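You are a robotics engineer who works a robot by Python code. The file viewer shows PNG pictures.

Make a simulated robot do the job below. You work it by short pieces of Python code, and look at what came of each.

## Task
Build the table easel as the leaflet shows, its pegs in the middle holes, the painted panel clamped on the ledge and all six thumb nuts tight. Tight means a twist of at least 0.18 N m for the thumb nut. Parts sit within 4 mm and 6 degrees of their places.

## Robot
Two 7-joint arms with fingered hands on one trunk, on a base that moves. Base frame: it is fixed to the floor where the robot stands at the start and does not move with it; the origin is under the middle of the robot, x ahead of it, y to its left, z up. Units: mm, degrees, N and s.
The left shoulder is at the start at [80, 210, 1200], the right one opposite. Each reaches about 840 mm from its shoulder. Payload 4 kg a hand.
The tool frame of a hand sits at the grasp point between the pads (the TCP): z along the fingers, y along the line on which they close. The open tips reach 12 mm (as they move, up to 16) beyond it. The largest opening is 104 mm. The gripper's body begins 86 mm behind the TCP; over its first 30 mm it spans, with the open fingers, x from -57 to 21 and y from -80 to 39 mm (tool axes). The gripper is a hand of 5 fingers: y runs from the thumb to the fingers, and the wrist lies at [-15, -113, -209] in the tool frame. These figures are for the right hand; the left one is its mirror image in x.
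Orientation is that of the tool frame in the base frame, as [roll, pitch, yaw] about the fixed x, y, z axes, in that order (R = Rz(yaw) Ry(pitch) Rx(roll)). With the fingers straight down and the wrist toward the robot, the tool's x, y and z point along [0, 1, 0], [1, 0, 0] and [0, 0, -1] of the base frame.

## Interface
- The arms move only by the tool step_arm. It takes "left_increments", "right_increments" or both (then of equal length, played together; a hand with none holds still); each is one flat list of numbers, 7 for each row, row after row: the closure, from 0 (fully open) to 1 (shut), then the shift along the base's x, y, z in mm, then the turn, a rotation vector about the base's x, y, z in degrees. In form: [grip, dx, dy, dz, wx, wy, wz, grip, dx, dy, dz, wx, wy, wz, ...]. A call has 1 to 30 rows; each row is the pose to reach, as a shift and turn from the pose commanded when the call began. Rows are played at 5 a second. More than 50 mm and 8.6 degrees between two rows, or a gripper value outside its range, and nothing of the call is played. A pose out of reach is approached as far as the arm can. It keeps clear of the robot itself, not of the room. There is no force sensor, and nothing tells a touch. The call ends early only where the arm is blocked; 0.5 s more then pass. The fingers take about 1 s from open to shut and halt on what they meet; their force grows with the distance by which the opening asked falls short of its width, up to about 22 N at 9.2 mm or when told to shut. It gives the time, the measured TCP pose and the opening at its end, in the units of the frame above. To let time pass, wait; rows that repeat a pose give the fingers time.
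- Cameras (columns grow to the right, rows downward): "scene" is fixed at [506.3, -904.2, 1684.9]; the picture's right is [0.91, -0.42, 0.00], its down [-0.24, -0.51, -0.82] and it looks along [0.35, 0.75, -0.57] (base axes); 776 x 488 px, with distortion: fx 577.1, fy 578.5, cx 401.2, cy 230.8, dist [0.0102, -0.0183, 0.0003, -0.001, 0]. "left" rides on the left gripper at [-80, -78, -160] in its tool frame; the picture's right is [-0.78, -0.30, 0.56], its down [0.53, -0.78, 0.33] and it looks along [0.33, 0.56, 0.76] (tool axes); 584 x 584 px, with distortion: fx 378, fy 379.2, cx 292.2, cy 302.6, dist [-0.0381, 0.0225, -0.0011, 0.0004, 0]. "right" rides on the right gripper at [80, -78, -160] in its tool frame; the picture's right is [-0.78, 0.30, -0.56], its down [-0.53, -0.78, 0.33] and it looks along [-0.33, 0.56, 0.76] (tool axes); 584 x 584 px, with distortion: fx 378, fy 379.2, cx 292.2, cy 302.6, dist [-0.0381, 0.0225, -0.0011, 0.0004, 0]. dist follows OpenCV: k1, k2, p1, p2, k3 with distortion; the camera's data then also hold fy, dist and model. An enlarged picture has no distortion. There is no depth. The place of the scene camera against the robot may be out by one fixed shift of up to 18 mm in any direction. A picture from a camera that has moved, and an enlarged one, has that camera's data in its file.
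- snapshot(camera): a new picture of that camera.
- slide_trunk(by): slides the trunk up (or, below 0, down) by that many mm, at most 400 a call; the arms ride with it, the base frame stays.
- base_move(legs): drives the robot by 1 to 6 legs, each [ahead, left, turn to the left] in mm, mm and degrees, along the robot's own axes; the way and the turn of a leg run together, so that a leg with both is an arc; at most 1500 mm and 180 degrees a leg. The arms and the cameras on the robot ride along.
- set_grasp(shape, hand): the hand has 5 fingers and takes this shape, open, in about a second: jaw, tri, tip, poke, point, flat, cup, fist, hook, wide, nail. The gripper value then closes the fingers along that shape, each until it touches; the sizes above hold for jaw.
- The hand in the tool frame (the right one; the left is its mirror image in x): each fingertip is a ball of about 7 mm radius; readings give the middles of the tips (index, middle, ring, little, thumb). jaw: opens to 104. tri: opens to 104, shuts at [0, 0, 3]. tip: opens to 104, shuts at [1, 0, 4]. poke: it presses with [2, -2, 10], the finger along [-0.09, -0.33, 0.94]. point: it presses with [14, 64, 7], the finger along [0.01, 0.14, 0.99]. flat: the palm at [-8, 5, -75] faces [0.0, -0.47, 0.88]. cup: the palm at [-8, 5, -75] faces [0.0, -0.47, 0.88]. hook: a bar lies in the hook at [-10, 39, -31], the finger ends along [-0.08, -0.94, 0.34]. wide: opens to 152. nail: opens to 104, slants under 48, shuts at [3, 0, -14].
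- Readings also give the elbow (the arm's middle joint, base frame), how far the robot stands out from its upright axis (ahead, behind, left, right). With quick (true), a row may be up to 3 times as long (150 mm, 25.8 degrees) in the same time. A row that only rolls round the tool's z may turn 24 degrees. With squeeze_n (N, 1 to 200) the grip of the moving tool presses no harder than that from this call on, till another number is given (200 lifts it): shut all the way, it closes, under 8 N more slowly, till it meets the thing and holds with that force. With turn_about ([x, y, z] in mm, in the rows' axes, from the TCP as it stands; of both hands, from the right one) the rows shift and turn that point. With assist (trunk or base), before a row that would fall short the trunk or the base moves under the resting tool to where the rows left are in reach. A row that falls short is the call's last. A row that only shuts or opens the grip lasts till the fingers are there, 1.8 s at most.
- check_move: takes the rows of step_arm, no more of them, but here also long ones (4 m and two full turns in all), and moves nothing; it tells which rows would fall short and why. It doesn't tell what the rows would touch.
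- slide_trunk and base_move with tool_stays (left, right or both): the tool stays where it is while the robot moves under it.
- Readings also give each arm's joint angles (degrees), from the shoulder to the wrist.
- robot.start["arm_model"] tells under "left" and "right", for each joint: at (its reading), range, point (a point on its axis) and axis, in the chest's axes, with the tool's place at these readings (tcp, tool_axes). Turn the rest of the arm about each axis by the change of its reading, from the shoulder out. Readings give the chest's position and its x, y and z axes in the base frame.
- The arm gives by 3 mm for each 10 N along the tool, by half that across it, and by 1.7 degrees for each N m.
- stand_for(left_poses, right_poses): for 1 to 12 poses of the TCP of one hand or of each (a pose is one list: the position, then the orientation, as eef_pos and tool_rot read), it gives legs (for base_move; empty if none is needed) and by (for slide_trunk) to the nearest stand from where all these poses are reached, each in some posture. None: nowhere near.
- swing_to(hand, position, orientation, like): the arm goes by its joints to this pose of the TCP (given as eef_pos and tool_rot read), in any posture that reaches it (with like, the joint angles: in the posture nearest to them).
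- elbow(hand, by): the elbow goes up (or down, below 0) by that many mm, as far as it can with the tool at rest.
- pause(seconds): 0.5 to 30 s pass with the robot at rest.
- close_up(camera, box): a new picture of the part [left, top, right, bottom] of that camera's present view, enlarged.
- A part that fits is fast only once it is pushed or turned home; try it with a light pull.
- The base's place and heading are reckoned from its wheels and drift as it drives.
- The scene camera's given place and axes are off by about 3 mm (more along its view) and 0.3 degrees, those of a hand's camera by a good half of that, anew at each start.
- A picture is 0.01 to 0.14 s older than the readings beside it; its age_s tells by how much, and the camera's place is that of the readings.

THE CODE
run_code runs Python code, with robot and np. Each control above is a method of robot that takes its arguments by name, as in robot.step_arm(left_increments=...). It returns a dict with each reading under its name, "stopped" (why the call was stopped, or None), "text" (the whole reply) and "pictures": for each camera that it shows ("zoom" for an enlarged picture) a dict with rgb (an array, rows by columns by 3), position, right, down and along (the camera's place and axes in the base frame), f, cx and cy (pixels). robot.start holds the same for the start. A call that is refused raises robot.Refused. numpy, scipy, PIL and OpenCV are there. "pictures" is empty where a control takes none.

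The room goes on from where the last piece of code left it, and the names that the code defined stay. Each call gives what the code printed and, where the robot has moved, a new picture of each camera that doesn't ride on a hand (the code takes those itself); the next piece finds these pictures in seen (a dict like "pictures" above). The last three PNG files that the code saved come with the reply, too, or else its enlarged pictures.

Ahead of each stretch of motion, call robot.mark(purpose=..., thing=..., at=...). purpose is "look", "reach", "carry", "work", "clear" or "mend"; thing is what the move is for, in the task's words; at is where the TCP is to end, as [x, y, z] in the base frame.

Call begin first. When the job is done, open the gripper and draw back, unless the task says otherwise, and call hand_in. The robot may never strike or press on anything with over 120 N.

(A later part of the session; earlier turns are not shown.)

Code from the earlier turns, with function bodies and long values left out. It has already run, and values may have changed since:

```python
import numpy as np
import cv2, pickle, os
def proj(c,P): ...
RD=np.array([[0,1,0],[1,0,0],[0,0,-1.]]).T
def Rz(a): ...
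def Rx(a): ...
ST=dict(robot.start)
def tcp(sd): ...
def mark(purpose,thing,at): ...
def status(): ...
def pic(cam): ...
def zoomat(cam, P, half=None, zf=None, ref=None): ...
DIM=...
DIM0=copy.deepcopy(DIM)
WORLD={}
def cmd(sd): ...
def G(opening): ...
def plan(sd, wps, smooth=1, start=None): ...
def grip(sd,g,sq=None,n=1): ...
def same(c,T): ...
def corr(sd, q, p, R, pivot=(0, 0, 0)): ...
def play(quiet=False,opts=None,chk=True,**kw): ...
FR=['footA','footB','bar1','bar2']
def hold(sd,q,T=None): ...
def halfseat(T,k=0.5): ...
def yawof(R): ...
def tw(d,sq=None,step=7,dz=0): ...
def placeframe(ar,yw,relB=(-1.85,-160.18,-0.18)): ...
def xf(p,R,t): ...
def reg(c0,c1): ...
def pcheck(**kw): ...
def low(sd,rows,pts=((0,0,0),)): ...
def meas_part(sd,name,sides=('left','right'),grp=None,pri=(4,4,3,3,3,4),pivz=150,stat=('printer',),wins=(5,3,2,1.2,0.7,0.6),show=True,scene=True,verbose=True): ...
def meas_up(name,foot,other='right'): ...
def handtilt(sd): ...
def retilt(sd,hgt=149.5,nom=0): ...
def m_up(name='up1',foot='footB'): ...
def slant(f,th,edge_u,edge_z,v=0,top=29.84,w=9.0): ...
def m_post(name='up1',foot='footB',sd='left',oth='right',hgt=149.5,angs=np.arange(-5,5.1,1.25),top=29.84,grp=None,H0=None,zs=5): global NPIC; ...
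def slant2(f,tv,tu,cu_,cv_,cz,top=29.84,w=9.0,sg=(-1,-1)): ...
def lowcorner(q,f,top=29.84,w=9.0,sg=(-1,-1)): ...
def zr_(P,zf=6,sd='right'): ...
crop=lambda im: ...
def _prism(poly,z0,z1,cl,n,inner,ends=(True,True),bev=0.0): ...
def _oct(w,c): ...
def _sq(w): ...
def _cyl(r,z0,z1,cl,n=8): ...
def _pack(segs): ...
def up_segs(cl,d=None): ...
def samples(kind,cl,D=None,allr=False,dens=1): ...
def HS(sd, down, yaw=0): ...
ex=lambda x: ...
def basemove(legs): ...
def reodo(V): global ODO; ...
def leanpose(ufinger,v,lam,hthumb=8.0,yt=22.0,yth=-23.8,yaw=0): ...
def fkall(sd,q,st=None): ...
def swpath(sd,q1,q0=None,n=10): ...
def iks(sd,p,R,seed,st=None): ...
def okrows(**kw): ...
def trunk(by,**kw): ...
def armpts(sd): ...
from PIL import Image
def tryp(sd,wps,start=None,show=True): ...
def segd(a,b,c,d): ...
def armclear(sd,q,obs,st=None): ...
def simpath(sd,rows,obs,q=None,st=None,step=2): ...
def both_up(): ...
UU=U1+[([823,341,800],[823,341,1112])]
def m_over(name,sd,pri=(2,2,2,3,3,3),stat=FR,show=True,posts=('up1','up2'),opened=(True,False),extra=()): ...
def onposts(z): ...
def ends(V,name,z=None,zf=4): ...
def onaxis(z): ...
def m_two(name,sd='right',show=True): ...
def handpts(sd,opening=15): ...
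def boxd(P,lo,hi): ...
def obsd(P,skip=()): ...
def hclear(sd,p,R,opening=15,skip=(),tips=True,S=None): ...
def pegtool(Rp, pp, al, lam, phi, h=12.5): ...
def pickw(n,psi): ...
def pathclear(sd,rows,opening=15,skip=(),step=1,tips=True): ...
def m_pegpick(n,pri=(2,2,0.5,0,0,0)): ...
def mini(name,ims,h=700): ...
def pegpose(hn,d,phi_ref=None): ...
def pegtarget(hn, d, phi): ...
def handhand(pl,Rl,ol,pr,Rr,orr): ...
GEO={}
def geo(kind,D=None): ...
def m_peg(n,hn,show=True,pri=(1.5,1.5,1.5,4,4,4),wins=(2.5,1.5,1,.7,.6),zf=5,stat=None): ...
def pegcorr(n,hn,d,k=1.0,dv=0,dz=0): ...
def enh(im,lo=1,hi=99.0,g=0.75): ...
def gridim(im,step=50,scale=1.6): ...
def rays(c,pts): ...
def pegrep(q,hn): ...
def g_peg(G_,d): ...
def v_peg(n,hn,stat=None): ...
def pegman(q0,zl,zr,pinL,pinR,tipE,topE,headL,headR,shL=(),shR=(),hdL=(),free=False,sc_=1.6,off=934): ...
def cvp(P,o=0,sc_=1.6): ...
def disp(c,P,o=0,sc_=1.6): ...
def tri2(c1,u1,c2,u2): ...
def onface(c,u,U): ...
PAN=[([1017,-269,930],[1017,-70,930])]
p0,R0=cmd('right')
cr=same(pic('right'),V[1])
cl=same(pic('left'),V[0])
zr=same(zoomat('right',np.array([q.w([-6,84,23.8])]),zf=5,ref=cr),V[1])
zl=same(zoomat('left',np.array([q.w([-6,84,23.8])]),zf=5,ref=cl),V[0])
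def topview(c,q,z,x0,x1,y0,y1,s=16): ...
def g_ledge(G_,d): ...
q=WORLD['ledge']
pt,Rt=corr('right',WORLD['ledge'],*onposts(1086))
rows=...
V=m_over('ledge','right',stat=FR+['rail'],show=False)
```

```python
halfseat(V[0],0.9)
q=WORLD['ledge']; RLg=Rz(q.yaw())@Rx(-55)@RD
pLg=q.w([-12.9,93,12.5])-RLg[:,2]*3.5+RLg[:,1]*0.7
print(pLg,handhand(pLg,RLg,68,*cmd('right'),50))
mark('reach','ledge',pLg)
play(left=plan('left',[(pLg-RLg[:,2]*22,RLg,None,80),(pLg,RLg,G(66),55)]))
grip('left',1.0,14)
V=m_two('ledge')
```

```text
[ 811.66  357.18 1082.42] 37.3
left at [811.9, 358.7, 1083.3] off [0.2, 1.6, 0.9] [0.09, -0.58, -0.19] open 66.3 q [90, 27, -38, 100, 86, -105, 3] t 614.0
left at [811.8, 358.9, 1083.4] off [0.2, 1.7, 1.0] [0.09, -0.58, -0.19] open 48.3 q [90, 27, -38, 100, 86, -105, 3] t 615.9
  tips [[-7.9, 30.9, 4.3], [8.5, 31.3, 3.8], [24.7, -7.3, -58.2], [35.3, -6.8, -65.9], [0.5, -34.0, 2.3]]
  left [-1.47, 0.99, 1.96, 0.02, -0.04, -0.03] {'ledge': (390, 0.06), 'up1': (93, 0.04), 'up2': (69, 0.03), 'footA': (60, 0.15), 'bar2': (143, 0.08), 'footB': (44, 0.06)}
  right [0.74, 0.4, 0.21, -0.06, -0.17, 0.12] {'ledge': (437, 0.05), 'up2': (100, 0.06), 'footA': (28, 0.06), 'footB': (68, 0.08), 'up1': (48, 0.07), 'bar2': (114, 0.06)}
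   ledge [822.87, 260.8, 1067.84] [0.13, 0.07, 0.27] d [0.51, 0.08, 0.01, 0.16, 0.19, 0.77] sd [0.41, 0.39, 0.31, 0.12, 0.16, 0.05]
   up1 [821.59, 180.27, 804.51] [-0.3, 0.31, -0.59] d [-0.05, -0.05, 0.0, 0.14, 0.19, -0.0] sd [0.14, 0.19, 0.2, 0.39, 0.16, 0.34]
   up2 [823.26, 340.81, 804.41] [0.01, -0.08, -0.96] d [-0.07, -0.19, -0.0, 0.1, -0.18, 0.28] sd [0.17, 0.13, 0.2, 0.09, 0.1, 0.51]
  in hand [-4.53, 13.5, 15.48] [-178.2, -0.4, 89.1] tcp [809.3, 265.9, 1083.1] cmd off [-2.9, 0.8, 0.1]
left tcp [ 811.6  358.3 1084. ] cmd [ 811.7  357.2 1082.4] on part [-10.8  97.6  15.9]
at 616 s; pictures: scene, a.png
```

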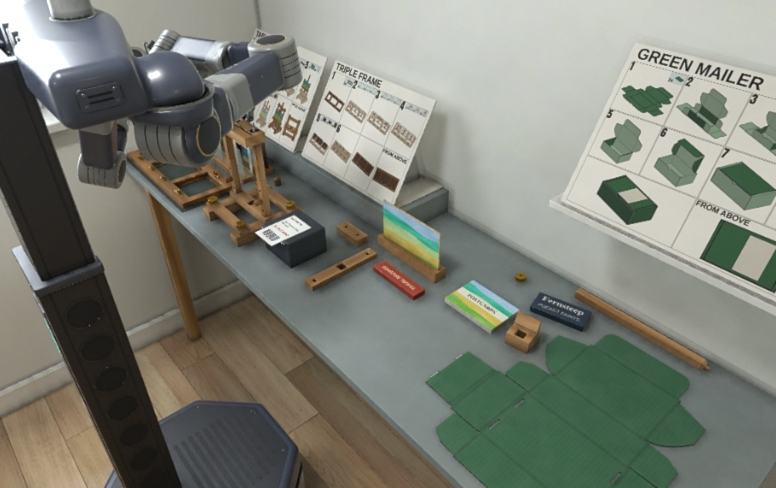

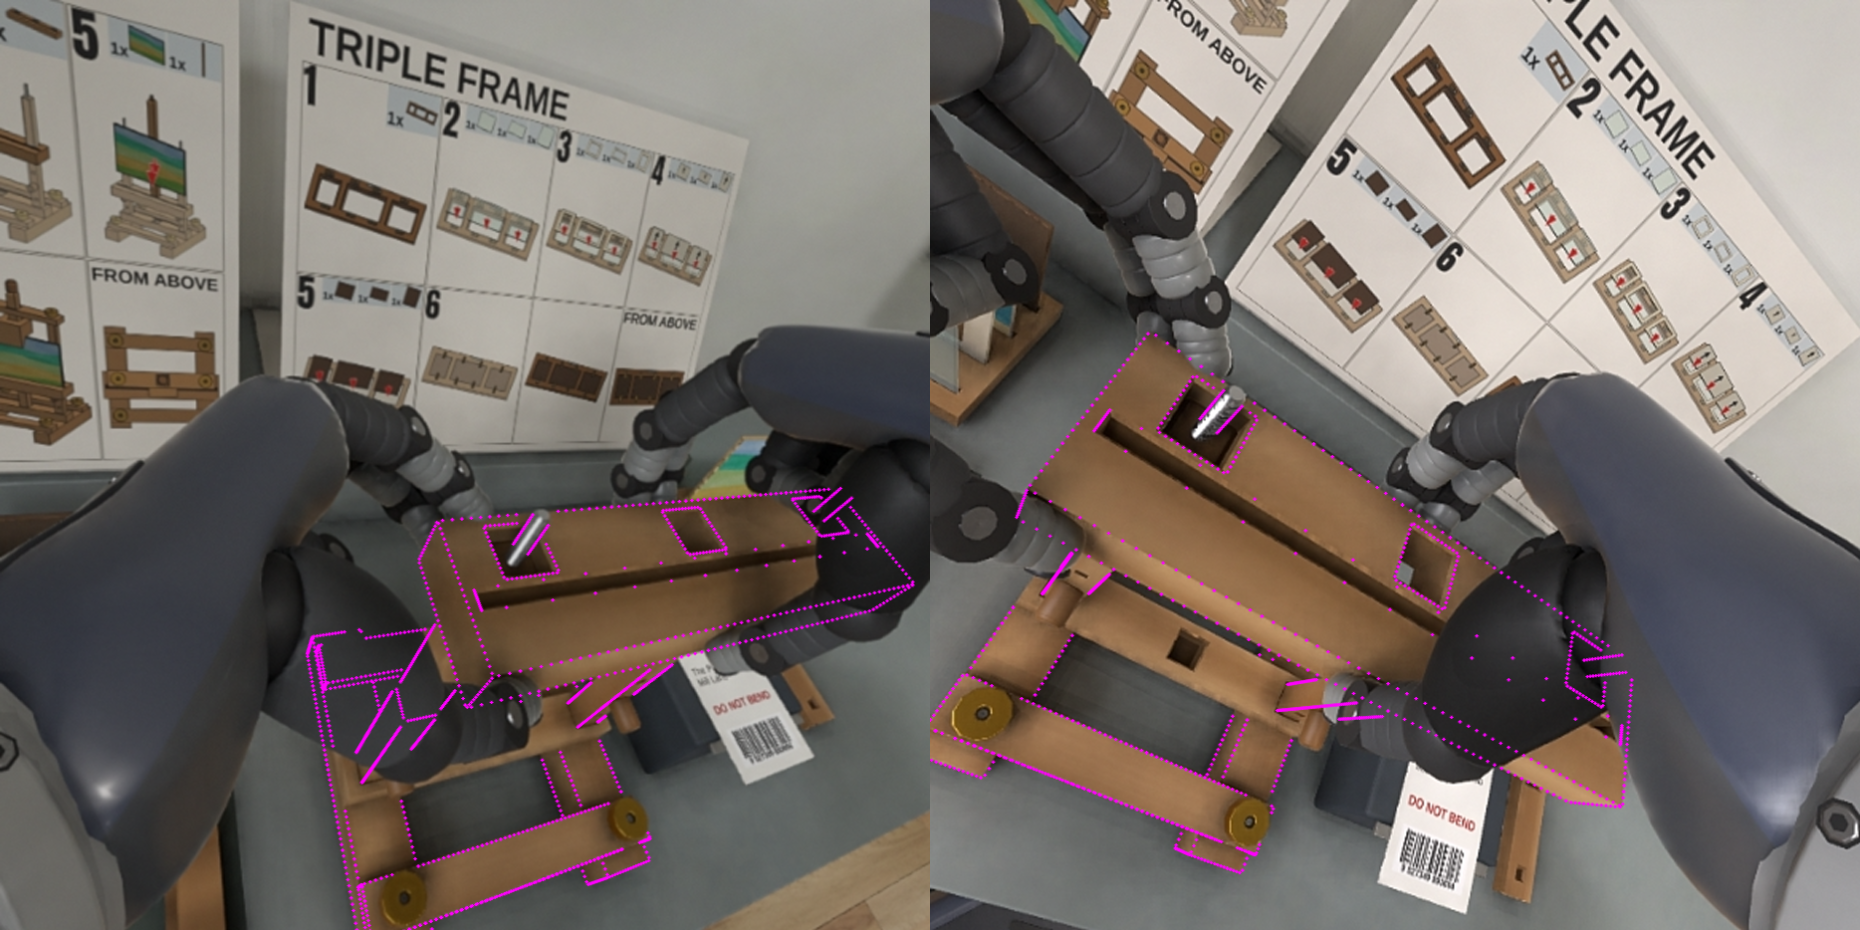

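```python
def slide2(dz,dl=(0,0,0),dr=(0,0,0),speed=55):
    pl,Rl=cmd('left'); pr,Rr=cmd('right'); n=int(np.ceil(abs(dz)/speed/0.2))+1
    t=np.arange(1,n+1)/n; s=t-np.sin(2*np.pi*t)/(2*np.pi)*0.6
    rl=[(pl+np.array(dl)*min(1,(k+1)/2)+[0,0,dz*x],Rl,1.0) for k,x in enumerate(s)]
    rr=[(pr+np.array(dr)*min(1,(k+1)/2)+[0,0,dz*x],Rr,1.0) for k,x in enumerate(s)]
    return play(left=rl,right=rr)
mark('carry','ledge',cmd('right')[0]+[0,0,-104])
slide2(-104,dl=(0.9,-0.2,0),dr=(-0.2,-0.1,0))
print(ST['left_fingertips'],ST['right_fingertips'],armpts('right'))
V=m_two('ledge')
```

```text
left at [811.5, 358.5, 980.5] off [-1.1, 1.5, 2.1] [0.1, -0.17, -0.36] open 48.1 q [92, 17, -41, 89, 76, -102, -16] t 619.1
right at [810.4, 266.2, 977.2] off [-1.6, 1.3, -1.8] [0.11, -0.0, -0.34] open 46.1 q [-34, 82, -103, 68, 52, -88, 109] t 619.1
[[-7.9, 30.9, 4.3], [8.5, 31.3, 3.8], [25.9, -5.1, -64.2], [37.5, -5.4, -70.3], [2.3, -32.3, 2.6]] [[8.9, 31.0, 3.7], [-8.6, 32.4, 3.3], [-25.3, -4.3, -67.1], [-36.2, -6.6, -70.7], [0.1, -32.6, 3.0]] (array([ 780.28,  -21.79, 1262.5 ]), array([ 695.88,  257.67, 1185.71]))
  left [-1.78, 1.54, 1.47, 0.15, -0.02, -0.1] {'up2': (159, 0.06), 'ledge': (360, 0.07), 'bar1': (4, 0.1), 'footA': (37, 0.17), 'bar2': (148, 0.06), 'footB': (46, 0.08)}
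  right [-0.16, 1.32, -0.2, 0.05, -0.02, 0.05] {'ledge': (383, 0.06), 'up2': (157, 0.04), 'footA': (30, 0.05), 'bar2': (135, 0.07), 'footB': (63, 0.08)}
   ledge [821.88, 260.31, 962.67] [0.66, 0.09, -0.34] d [1.24, -0.16, -0.04, 0.44, 0.07, -0.59] sd [0.22, 0.2, 0.16, 0.09, 0.16, 0.05]
   up1 [821.59, 180.27, 804.51] [-0.3, 0.31, -0.59] d [0.0, 0.0, 0.0, 0.0, 0.0, 0.0] sd [0.2, 0.2, 0.2, 0.6, 0.6, 0.6]
   up2 [823.28, 340.68, 804.38] [0.11, -0.2, -0.77] d [-0.0, -0.15, -0.03, 0.1, -0.11, 0.18] sd [0.18, 0.16, 0.17, 0.09, 0.1, 0.31]
  in hand [-4.36, 13.66, 15.69] [-177.8, -0.4, 89.6] tcp [808.2, 265.3, 978.2] cmd off [-3.9, 0.3, -0.9]
left tcp [811.6 357.4 980.4] cmd [812.6 357.  978.4] on part [-10.9  97.2  16.6]
at 620 s; pictures: scene, a.png
```

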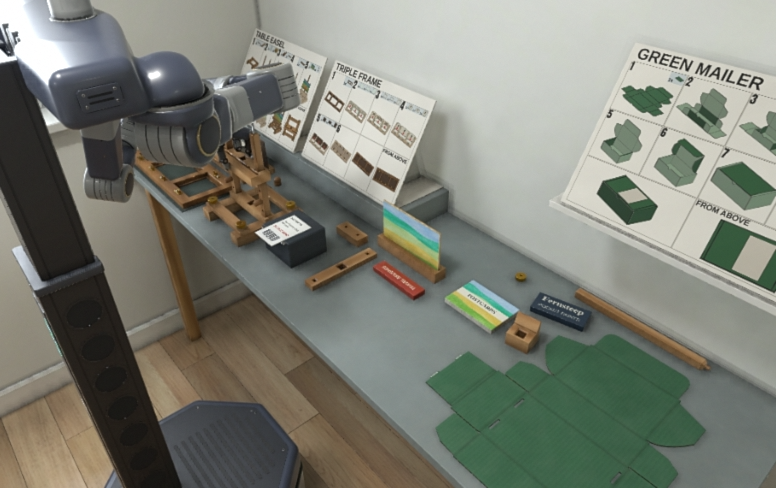

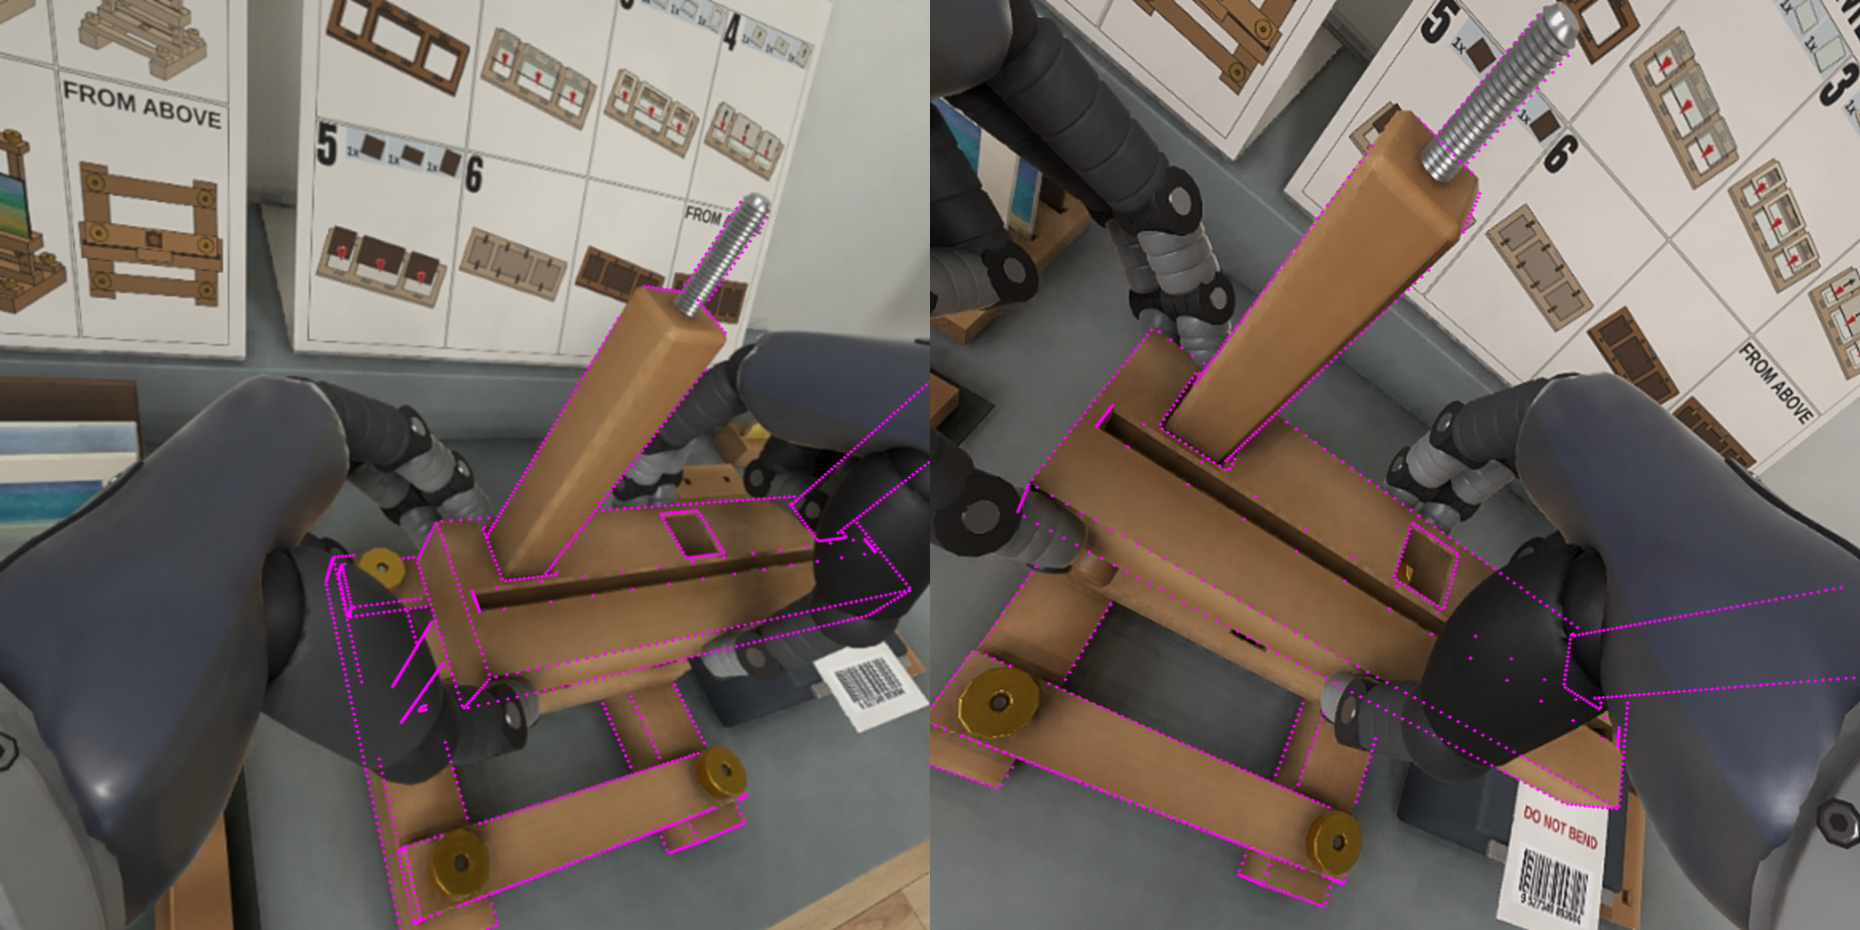

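```python
mark('carry','ledge',cmd('right')[0]+[0,0,-61])
slide2(-60.5,dl=(0.8,0.3,-1.1),dr=(0.6,0.3,0),speed=40)
print(ST['left_fingertips'],ST['right_fingertips'],armpts('right'))
V=m_two('ledge')
```

```text
left at [814.1, 359.7, 918.6] off [0.7, 2.4, 1.8] [0.1, -0.29, -0.4] open 48.1 q [92, 15, -41, 79, 72, -98, -27] t 622.7
right at [810.9, 267.0, 917.7] off [-1.8, 1.7, -0.8] [0.11, -0.0, -0.34] open 46.1 q [-37, 76, -106, 62, 48, -82, 111] t 622.7
[[-7.9, 30.9, 4.3], [8.5, 31.3, 3.8], [25.9, -5.1, -64.2], [37.5, -5.4, -70.3], [-0.1, -32.5, 2.5]] [[8.9, 31.0, 3.7], [-9.1, 31.6, 3.4], [-25.3, -4.3, -67.1], [-36.2, -6.6, -70.7], [0.1, -32.6, 3.0]] (array([ 769.28,  -18.43, 1232.1 ]), array([ 696.3 ,  258.38, 1126.21]))
  left [-1.15, 0.93, 0.59, 0.12, 0.08, 0.06] {'up2': (242, 0.09), 'footA': (28, 0.16), 'bar1': (37, 0.11), 'ledge': (357, 0.08), 'footB': (35, 0.06), 'bar2': (124, 0.06)}
  right [-0.36, 0.35, 0.36, 0.14, -0.1, 0.14] {'ledge': (375, 0.06), 'up2': (215, 0.03), 'bar1': (26, 0.02), 'footA': (25, 0.1), 'bar2': (132, 0.06), 'footB': (43, 0.06)}
   ledge [822.81, 260.72, 903.26] [-0.04, 0.28, -0.54] d [-0.4, -0.76, -0.19, -0.72, 0.28, -0.3] sd [0.11, 0.13, 0.13, 0.09, 0.14, 0.05]
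   up1 [821.59, 180.27, 804.51] [-0.3, 0.31, -0.59] d [0.0, 0.0, 0.0, 0.0, 0.0, 0.0] sd [0.2, 0.2, 0.2, 0.6, 0.6, 0.6]
   up2 [823.29, 340.65, 804.22] [-0.05, 0.03, -1.28] d [0.06, 0.01, -0.16, -0.15, 0.22, -0.51] sd [0.16, 0.13, 0.17, 0.08, 0.09, 0.23]
  in hand [-4.22, 13.55, 15.48] [-178.4, -0.5, 89.8] tcp [809.2, 265.6, 918.5] cmd off [-3.4, 0.3, 0.0]
left tcp [812.9 358.3 919.5] cmd [813.4 357.3 916.8] on part [-10.9  97.4  16.2]
at 623 s; pictures: scene, a.png
```

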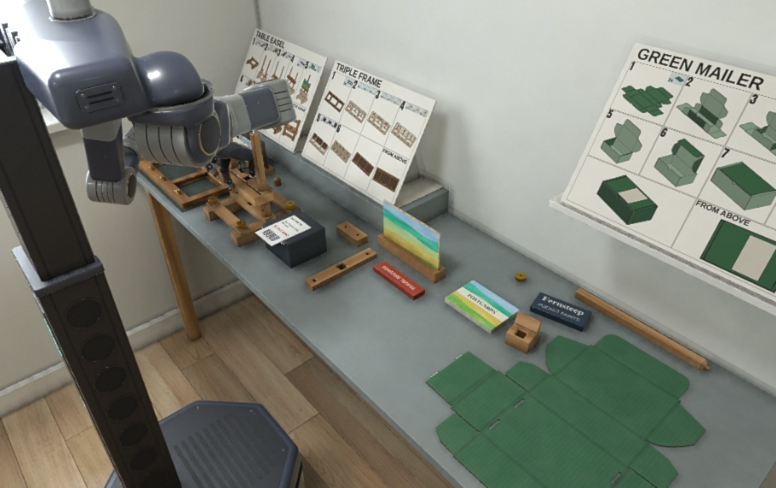

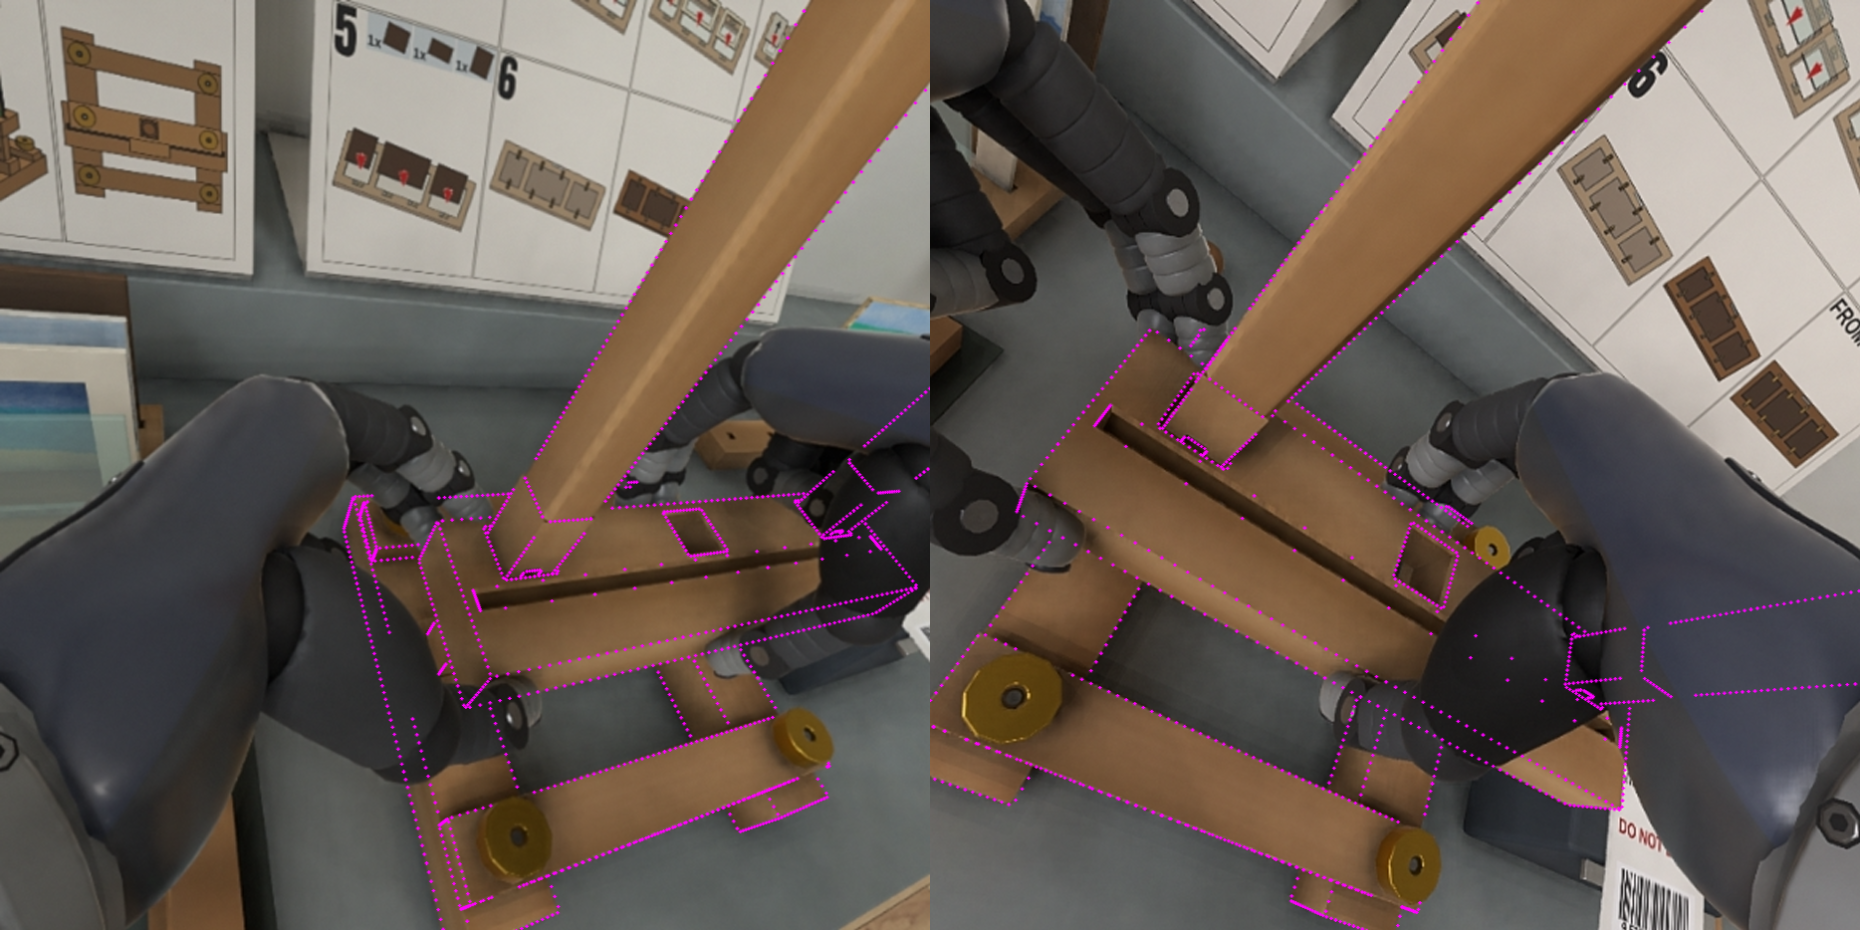

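```python
import inspect
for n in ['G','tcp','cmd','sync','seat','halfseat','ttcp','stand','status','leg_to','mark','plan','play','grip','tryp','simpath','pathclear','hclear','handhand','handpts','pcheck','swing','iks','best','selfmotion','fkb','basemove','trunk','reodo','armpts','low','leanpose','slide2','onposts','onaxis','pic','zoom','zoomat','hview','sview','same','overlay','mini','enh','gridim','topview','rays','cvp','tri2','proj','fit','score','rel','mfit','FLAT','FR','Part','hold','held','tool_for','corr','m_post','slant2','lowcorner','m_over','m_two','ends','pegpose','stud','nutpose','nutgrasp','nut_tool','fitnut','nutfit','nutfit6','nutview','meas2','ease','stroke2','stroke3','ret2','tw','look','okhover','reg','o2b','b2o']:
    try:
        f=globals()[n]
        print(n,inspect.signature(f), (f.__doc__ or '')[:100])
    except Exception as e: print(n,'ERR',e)
print(WORLD.keys())
print(DIM)
print(GEO.keys())
status()
```

```text
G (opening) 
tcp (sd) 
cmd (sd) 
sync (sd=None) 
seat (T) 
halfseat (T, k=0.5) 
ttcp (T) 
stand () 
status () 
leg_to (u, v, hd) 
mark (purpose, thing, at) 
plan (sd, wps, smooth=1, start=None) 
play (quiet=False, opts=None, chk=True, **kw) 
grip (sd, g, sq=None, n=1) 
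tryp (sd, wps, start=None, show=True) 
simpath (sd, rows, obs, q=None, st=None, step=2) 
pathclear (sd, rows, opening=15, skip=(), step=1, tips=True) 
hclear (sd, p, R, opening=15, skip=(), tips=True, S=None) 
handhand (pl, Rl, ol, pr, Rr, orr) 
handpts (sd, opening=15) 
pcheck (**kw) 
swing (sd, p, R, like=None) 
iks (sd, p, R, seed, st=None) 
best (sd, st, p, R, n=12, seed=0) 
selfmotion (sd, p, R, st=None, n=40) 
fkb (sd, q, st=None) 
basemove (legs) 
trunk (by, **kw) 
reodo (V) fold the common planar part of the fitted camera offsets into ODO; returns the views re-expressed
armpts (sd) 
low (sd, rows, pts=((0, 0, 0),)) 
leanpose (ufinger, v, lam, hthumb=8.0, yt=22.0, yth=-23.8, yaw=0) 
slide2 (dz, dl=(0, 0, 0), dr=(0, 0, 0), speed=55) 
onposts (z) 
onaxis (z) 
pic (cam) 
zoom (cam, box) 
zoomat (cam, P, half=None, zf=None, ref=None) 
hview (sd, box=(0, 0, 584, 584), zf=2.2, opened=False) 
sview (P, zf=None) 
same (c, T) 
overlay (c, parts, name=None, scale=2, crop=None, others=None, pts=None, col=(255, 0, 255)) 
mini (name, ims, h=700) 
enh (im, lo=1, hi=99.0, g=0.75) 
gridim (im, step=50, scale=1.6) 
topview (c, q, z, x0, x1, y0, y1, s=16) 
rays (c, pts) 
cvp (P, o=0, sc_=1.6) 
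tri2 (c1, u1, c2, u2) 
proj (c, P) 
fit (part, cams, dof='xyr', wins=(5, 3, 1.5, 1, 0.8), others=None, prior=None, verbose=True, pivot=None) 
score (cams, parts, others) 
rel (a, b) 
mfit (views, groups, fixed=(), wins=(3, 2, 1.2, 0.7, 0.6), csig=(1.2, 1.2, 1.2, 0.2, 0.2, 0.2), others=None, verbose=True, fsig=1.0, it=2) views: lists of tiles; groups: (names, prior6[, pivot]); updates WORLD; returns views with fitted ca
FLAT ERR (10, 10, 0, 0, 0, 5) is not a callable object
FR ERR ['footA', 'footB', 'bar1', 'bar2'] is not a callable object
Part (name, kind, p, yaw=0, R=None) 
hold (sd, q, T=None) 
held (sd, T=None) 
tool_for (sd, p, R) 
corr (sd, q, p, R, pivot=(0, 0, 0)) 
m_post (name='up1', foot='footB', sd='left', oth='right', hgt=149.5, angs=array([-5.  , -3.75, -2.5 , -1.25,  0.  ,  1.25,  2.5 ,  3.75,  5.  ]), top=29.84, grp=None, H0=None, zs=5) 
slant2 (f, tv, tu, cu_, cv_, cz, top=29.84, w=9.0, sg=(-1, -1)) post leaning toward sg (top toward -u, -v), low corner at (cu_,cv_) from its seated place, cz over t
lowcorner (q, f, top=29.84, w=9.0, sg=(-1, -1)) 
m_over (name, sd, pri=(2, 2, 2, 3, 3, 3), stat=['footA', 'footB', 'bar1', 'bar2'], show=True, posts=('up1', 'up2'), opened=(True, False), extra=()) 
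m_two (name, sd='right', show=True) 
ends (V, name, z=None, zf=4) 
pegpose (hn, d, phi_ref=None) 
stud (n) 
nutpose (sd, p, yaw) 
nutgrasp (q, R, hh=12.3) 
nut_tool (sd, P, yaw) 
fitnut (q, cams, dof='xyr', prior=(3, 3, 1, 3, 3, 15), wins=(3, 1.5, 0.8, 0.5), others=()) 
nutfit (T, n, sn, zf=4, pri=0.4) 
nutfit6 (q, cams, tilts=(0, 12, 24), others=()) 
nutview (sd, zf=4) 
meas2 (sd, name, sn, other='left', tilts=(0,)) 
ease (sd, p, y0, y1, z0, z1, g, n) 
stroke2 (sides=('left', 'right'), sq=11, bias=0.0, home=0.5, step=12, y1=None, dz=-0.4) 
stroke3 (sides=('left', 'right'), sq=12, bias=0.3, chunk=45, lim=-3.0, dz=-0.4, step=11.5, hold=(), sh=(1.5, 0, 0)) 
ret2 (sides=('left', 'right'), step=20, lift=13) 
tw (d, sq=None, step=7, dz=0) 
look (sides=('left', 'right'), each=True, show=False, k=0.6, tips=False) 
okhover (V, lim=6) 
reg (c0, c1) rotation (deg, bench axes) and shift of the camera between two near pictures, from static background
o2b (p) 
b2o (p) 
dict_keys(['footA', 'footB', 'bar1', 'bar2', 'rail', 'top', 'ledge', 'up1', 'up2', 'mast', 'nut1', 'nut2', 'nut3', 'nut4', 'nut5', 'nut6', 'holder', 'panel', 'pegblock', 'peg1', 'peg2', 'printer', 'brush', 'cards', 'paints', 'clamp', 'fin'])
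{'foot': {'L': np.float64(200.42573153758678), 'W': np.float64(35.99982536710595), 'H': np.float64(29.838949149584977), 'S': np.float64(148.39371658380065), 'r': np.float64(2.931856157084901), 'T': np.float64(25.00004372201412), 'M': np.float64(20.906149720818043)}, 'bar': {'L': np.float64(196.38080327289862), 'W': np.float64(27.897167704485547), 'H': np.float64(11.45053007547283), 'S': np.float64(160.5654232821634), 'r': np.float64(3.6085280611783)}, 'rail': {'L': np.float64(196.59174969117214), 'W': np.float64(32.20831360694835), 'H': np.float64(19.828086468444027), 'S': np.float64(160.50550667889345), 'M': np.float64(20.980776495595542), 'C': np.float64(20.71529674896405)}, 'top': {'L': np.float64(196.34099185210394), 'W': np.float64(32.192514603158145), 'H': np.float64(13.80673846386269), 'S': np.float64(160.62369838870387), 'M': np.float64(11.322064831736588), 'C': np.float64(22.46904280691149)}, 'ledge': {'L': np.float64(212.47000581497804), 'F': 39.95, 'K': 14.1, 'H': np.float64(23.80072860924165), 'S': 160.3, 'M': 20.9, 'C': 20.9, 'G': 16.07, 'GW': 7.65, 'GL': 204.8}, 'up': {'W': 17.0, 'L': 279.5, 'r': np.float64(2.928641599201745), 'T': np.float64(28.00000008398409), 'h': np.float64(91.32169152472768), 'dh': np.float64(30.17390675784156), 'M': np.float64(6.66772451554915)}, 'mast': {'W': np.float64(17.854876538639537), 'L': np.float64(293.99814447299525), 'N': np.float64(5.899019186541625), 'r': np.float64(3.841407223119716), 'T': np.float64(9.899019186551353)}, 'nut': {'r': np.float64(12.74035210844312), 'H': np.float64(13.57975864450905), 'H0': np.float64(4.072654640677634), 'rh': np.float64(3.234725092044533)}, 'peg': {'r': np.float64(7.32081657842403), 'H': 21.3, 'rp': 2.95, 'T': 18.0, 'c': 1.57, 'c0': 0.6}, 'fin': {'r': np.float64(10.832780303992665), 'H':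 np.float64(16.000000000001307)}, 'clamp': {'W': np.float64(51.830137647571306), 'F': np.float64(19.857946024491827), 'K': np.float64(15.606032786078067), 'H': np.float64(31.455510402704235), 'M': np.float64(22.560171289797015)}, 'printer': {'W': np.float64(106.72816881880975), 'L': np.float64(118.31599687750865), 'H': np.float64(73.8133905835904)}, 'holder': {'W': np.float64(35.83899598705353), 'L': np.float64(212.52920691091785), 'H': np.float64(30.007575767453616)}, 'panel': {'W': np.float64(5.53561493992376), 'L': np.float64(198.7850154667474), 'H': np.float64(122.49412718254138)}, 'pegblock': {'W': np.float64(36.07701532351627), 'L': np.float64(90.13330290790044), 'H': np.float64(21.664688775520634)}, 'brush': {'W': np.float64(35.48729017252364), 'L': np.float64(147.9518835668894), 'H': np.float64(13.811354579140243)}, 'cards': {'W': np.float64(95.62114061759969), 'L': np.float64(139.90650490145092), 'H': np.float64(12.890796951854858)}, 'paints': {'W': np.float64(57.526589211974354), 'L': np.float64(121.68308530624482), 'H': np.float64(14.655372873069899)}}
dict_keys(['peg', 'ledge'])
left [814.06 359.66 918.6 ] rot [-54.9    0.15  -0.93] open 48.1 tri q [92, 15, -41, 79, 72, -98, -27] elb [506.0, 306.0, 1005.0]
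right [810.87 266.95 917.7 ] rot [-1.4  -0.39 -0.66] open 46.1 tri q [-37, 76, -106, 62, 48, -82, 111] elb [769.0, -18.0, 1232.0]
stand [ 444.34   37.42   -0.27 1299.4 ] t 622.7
at 623 s; pictures: none, as the robot has not moved
```

```python
cs=pic('scene'); cl=pic('left'); cr=pic('right')
from PIL import Image
mini('a.png',[cl['rgb'],cr['rgb']],h=700)
z=zoomat('scene',np.array([822,260,930.]),half=70)
Image.fromarray(z['rgb']).save('b.png')
Image.fromarray(cs['rgb']).resize((1552,976)).save('c.png')
for k,p in WORLD.items(): print(k,np.round(p.p,1),np.round(p.R[:,2],3),np.round(np.degrees(np.arctan2(p.R[1,0],p.R[0,0])),1))
```

```text
footA [823.2 340.8 800. ] [0. 0. 1.] 0.0
footB [821.7 180.7 800. ] [0. 0. 1.] -0.3
bar1 [896.4 259.8 829.8] [0. 0. 1.] -0.4
bar2 [748.2 261.7 829.8] [0. 0. 1.] -0.7
rail [822.5 260.8 830.2] [ 0.01 -0.    1.  ] -0.4
top [864.  -89.2 800. ] [0. 0. 1.] 90.1
ledge [822.8 260.7 903.3] [0.01 0.   1.  ] -0.5
up1 [821.6 180.3 804.5] [0.01 0.01 1.  ] -0.6
up2 [823.3 340.7 804.2] [0. 0. 1.] -1.3
mast [1217.9 -524.1  808.5] [ 0. -1.  0.] 0.1
nut1 [748.5 181.  841.9] [0. 0. 1.] 23.9
nut2 [749.8 340.7 841.9] [0. 0. 1.] 13.5
nut3 [898.2 340.9 841.9] [0. 0. 1.] 19.5
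nut4 [896.9 180.4 841.9] [0. 0. 1.] 33.4
nut5 [1164.1 -401.9  800. ] [0. 0. 1.] 7.6
nut6 [1078. -112.  800.] [0. 0. 1.] 0.0
holder [1016.3 -170.4  800. ] [0. 0. 1.] 0.2
panel [1016.8 -169.7  810. ] [0. 0. 1.] 0.0
pegblock [968.9   6.8 800. ] [0. 0. 1.] 0.1
peg1 [814.9 340.6 895.8] [-1.    0.01  0.  ] 5.1
peg2 [813.1 180.6 895.9] [-1.  0.  0.] 30.6
printer [828.3  58.6 800. ] [0. 0. 1.] 0.5
brush [ 938.6 -213.8  800. ] [0. 0. 1.] -0.1
cards [1018.9 -407.2  800. ] [0. 0. 1.] 0.1
paints [1136.3 -536.5  800. ] [0. 0. 1.] 15.2
clamp [ 993.8 -535.9  831. ] [ 0.  0. -1.] -168.9
fin [970.3 381.1 800. ] [0. 0. 1.] 0.0
at 623 s; pictures: a.png, b.png, c.png
```

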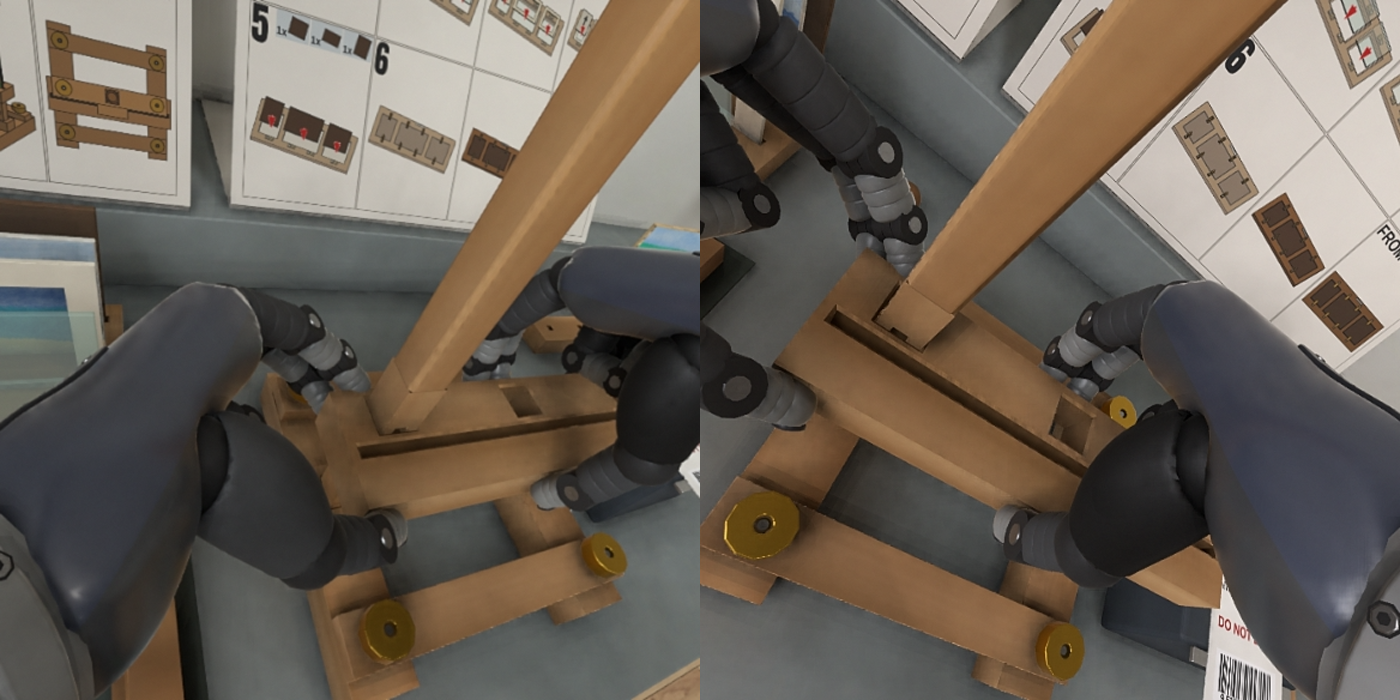

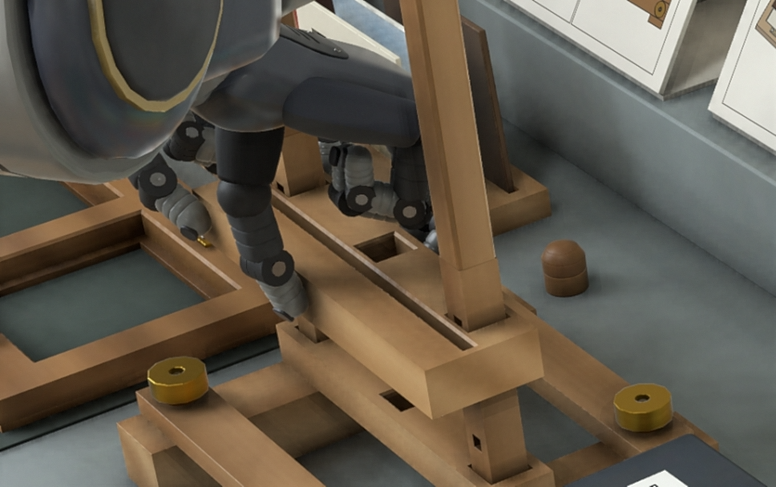

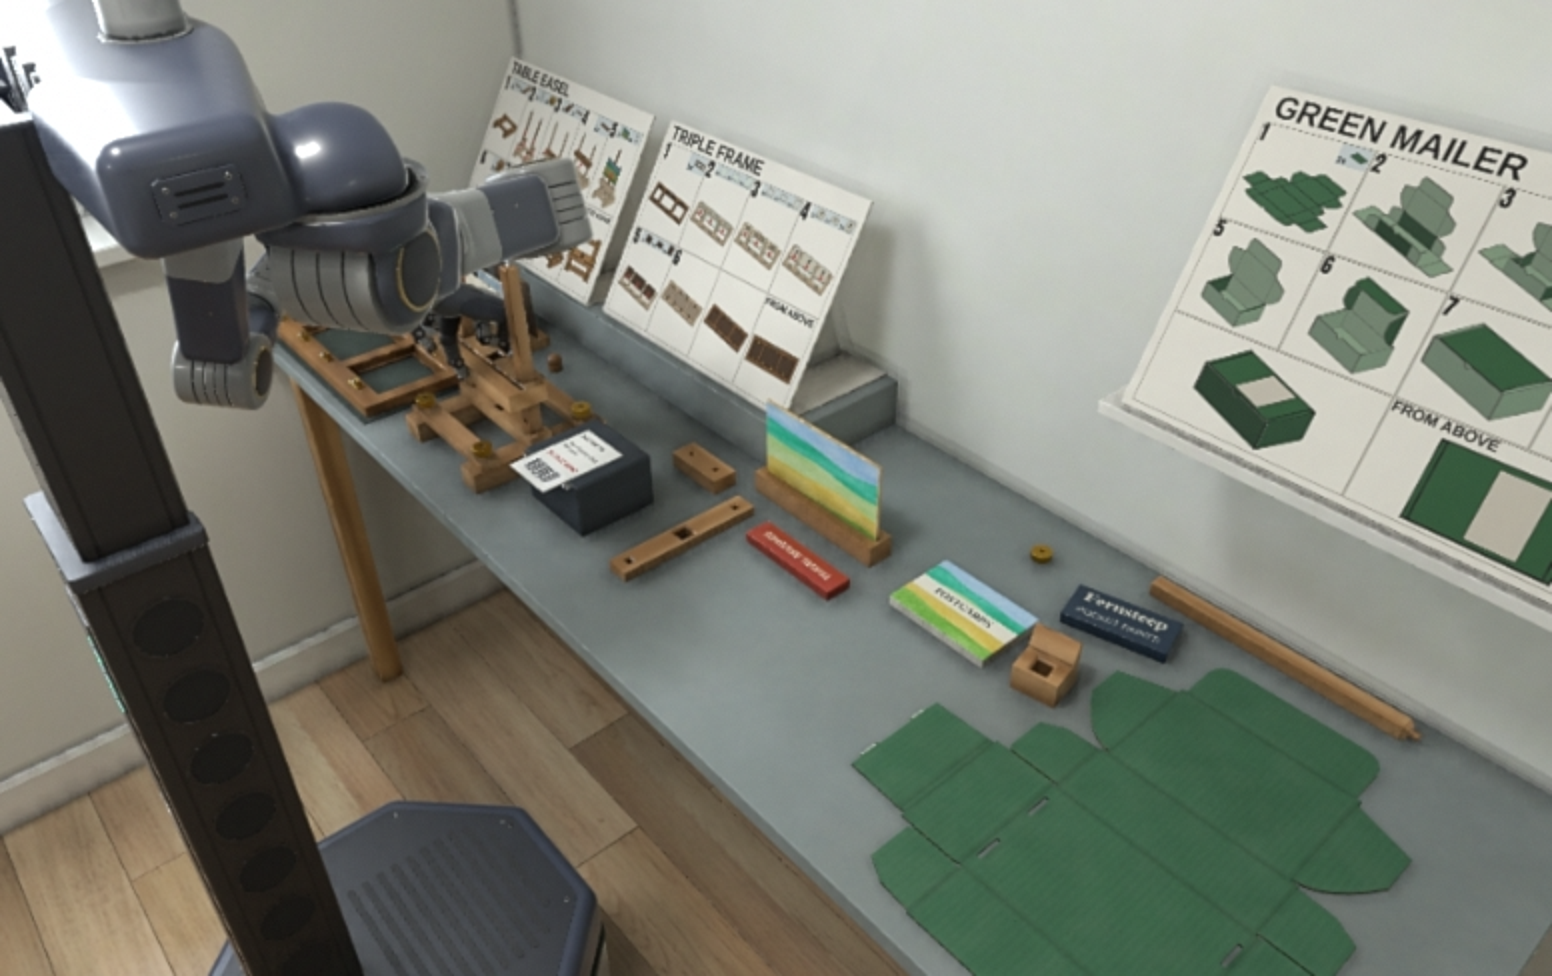

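```python
import dis,os
print(cmd('left')); print(tcp('left')); print(cmd('right')); print(tcp('right'))
print(RD, G(68))
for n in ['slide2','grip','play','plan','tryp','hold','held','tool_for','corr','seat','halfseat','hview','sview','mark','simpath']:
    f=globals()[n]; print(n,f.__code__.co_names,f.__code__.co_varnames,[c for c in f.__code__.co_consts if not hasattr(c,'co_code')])
print(sorted(os.listdir('.'))[:200])
```

```text
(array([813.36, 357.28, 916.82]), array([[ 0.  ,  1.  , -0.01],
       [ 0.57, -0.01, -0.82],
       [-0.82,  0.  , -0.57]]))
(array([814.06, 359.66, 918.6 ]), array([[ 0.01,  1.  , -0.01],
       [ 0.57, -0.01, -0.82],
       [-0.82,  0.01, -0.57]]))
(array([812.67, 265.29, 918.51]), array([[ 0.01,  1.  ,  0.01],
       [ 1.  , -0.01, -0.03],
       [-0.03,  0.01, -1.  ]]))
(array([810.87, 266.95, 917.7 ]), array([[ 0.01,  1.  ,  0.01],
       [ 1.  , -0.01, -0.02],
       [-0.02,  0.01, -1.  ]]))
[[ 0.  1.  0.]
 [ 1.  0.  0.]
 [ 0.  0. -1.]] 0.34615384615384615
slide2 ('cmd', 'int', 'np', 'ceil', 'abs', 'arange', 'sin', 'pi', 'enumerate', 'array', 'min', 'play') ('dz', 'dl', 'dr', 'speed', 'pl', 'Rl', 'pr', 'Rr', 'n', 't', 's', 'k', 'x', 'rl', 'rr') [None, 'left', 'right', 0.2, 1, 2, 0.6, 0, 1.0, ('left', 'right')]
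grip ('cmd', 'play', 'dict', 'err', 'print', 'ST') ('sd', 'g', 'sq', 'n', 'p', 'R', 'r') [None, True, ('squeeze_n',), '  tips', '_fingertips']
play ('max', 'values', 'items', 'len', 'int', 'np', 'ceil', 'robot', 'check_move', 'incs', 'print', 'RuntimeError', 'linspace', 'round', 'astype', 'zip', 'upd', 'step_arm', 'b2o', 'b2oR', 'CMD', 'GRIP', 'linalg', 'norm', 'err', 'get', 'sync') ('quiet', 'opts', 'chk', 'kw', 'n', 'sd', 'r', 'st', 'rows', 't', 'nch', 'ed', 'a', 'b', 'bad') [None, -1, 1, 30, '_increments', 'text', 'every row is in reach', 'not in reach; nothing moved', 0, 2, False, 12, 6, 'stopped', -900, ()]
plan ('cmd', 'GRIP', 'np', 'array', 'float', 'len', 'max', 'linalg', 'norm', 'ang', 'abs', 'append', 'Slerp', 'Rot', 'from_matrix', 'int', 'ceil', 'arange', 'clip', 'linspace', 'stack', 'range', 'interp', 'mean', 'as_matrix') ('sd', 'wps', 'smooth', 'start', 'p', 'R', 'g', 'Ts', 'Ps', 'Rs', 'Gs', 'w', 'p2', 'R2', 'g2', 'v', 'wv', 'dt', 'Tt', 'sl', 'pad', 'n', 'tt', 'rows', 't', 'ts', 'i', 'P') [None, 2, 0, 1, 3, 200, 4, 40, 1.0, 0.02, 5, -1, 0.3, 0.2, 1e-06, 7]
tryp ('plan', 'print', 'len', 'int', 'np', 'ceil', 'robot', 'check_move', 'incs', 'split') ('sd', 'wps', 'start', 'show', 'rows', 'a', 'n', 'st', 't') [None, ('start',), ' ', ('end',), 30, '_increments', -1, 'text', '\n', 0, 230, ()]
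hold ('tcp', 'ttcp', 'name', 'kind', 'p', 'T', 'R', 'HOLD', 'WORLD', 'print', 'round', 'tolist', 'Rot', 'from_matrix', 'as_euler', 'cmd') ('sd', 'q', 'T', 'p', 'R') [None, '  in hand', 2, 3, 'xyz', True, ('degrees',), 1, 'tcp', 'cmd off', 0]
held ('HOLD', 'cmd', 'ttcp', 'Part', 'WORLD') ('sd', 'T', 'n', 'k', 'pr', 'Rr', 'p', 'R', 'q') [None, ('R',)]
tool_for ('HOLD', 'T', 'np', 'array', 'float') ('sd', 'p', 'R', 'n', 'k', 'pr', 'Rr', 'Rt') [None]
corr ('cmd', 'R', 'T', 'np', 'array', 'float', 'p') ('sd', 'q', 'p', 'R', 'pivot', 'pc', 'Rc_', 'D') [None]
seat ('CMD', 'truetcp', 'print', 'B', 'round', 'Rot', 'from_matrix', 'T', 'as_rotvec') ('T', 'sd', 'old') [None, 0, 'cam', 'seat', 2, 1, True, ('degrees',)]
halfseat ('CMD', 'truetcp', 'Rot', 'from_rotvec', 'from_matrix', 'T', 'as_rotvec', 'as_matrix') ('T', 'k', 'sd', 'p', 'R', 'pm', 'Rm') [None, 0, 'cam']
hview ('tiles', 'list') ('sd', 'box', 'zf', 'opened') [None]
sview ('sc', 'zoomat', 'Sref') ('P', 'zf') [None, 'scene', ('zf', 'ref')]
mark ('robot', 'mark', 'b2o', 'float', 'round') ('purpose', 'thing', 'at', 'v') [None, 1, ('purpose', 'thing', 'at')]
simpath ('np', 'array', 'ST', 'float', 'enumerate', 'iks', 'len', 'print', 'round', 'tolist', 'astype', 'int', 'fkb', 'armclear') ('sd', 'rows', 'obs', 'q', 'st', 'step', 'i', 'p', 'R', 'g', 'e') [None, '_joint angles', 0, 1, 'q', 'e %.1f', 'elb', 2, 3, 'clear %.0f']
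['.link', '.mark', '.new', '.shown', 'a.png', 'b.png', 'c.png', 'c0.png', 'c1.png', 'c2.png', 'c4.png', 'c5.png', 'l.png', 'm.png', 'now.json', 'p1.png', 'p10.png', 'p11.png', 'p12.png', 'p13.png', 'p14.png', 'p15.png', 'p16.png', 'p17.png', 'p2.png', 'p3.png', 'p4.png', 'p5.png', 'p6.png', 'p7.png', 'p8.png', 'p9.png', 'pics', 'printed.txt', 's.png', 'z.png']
at 623 s; pictures: none, as the robot has not moved
```

```python
import time
pl,Rl=cmd('left'); pr,Rr=cmd('right')
print(UU, PAN)
wl=[(pl-Rl[:,2]*45,Rl,G(68),120,40),(pl-Rl[:,2]*80+np.array([0,0,10]),Rl,G(68),120,40)]
rl=tryp('left',wl)
wr=[(np.array([815,265,1000.]),RD,G(68),200,40),(np.array([818,262,1100.]),RD,G(60),250,40),(np.array([838,228,1165.]),RD,G(50),250,40),(np.array([905,112,1130.]),RD,G(40),250,40),(np.array([1000,-110,1010.]),RD,G(40),250,40),(np.array([1016,-165,975.]),RD,G(40),150,40)]
rr=tryp('right',wr)
simpath('right',rr,UU)
print(pathclear('right',rr,opening=68))
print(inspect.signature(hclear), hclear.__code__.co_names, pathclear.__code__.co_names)
```

```text
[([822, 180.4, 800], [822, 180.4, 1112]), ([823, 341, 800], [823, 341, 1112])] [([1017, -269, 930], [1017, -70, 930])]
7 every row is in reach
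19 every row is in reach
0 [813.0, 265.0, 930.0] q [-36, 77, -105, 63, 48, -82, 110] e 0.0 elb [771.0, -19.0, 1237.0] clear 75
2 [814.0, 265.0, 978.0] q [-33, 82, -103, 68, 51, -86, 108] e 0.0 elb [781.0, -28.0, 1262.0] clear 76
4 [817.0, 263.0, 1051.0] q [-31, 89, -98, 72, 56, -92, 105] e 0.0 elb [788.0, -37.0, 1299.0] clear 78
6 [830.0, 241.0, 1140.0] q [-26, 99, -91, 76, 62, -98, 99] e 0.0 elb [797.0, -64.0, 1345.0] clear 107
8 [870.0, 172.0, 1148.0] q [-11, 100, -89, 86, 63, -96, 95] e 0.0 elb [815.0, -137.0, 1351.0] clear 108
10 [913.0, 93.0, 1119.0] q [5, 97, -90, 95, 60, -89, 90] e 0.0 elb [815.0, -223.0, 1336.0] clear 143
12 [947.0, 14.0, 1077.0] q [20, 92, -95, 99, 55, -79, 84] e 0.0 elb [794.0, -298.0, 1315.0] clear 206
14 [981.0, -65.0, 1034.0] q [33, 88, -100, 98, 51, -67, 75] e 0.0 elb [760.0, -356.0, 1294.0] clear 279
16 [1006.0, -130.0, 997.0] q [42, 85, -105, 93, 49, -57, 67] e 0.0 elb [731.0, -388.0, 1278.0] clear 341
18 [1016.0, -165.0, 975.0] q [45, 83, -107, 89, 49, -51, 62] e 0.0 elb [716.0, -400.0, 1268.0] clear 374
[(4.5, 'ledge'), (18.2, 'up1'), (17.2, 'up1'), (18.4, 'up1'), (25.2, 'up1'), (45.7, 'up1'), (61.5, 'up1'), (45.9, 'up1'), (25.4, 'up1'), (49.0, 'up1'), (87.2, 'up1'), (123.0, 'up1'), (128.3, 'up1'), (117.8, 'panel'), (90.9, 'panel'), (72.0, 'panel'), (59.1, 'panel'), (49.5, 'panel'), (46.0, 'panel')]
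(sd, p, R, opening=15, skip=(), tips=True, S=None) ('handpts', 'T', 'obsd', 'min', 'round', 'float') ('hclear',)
at 623 s; pictures: scene
```

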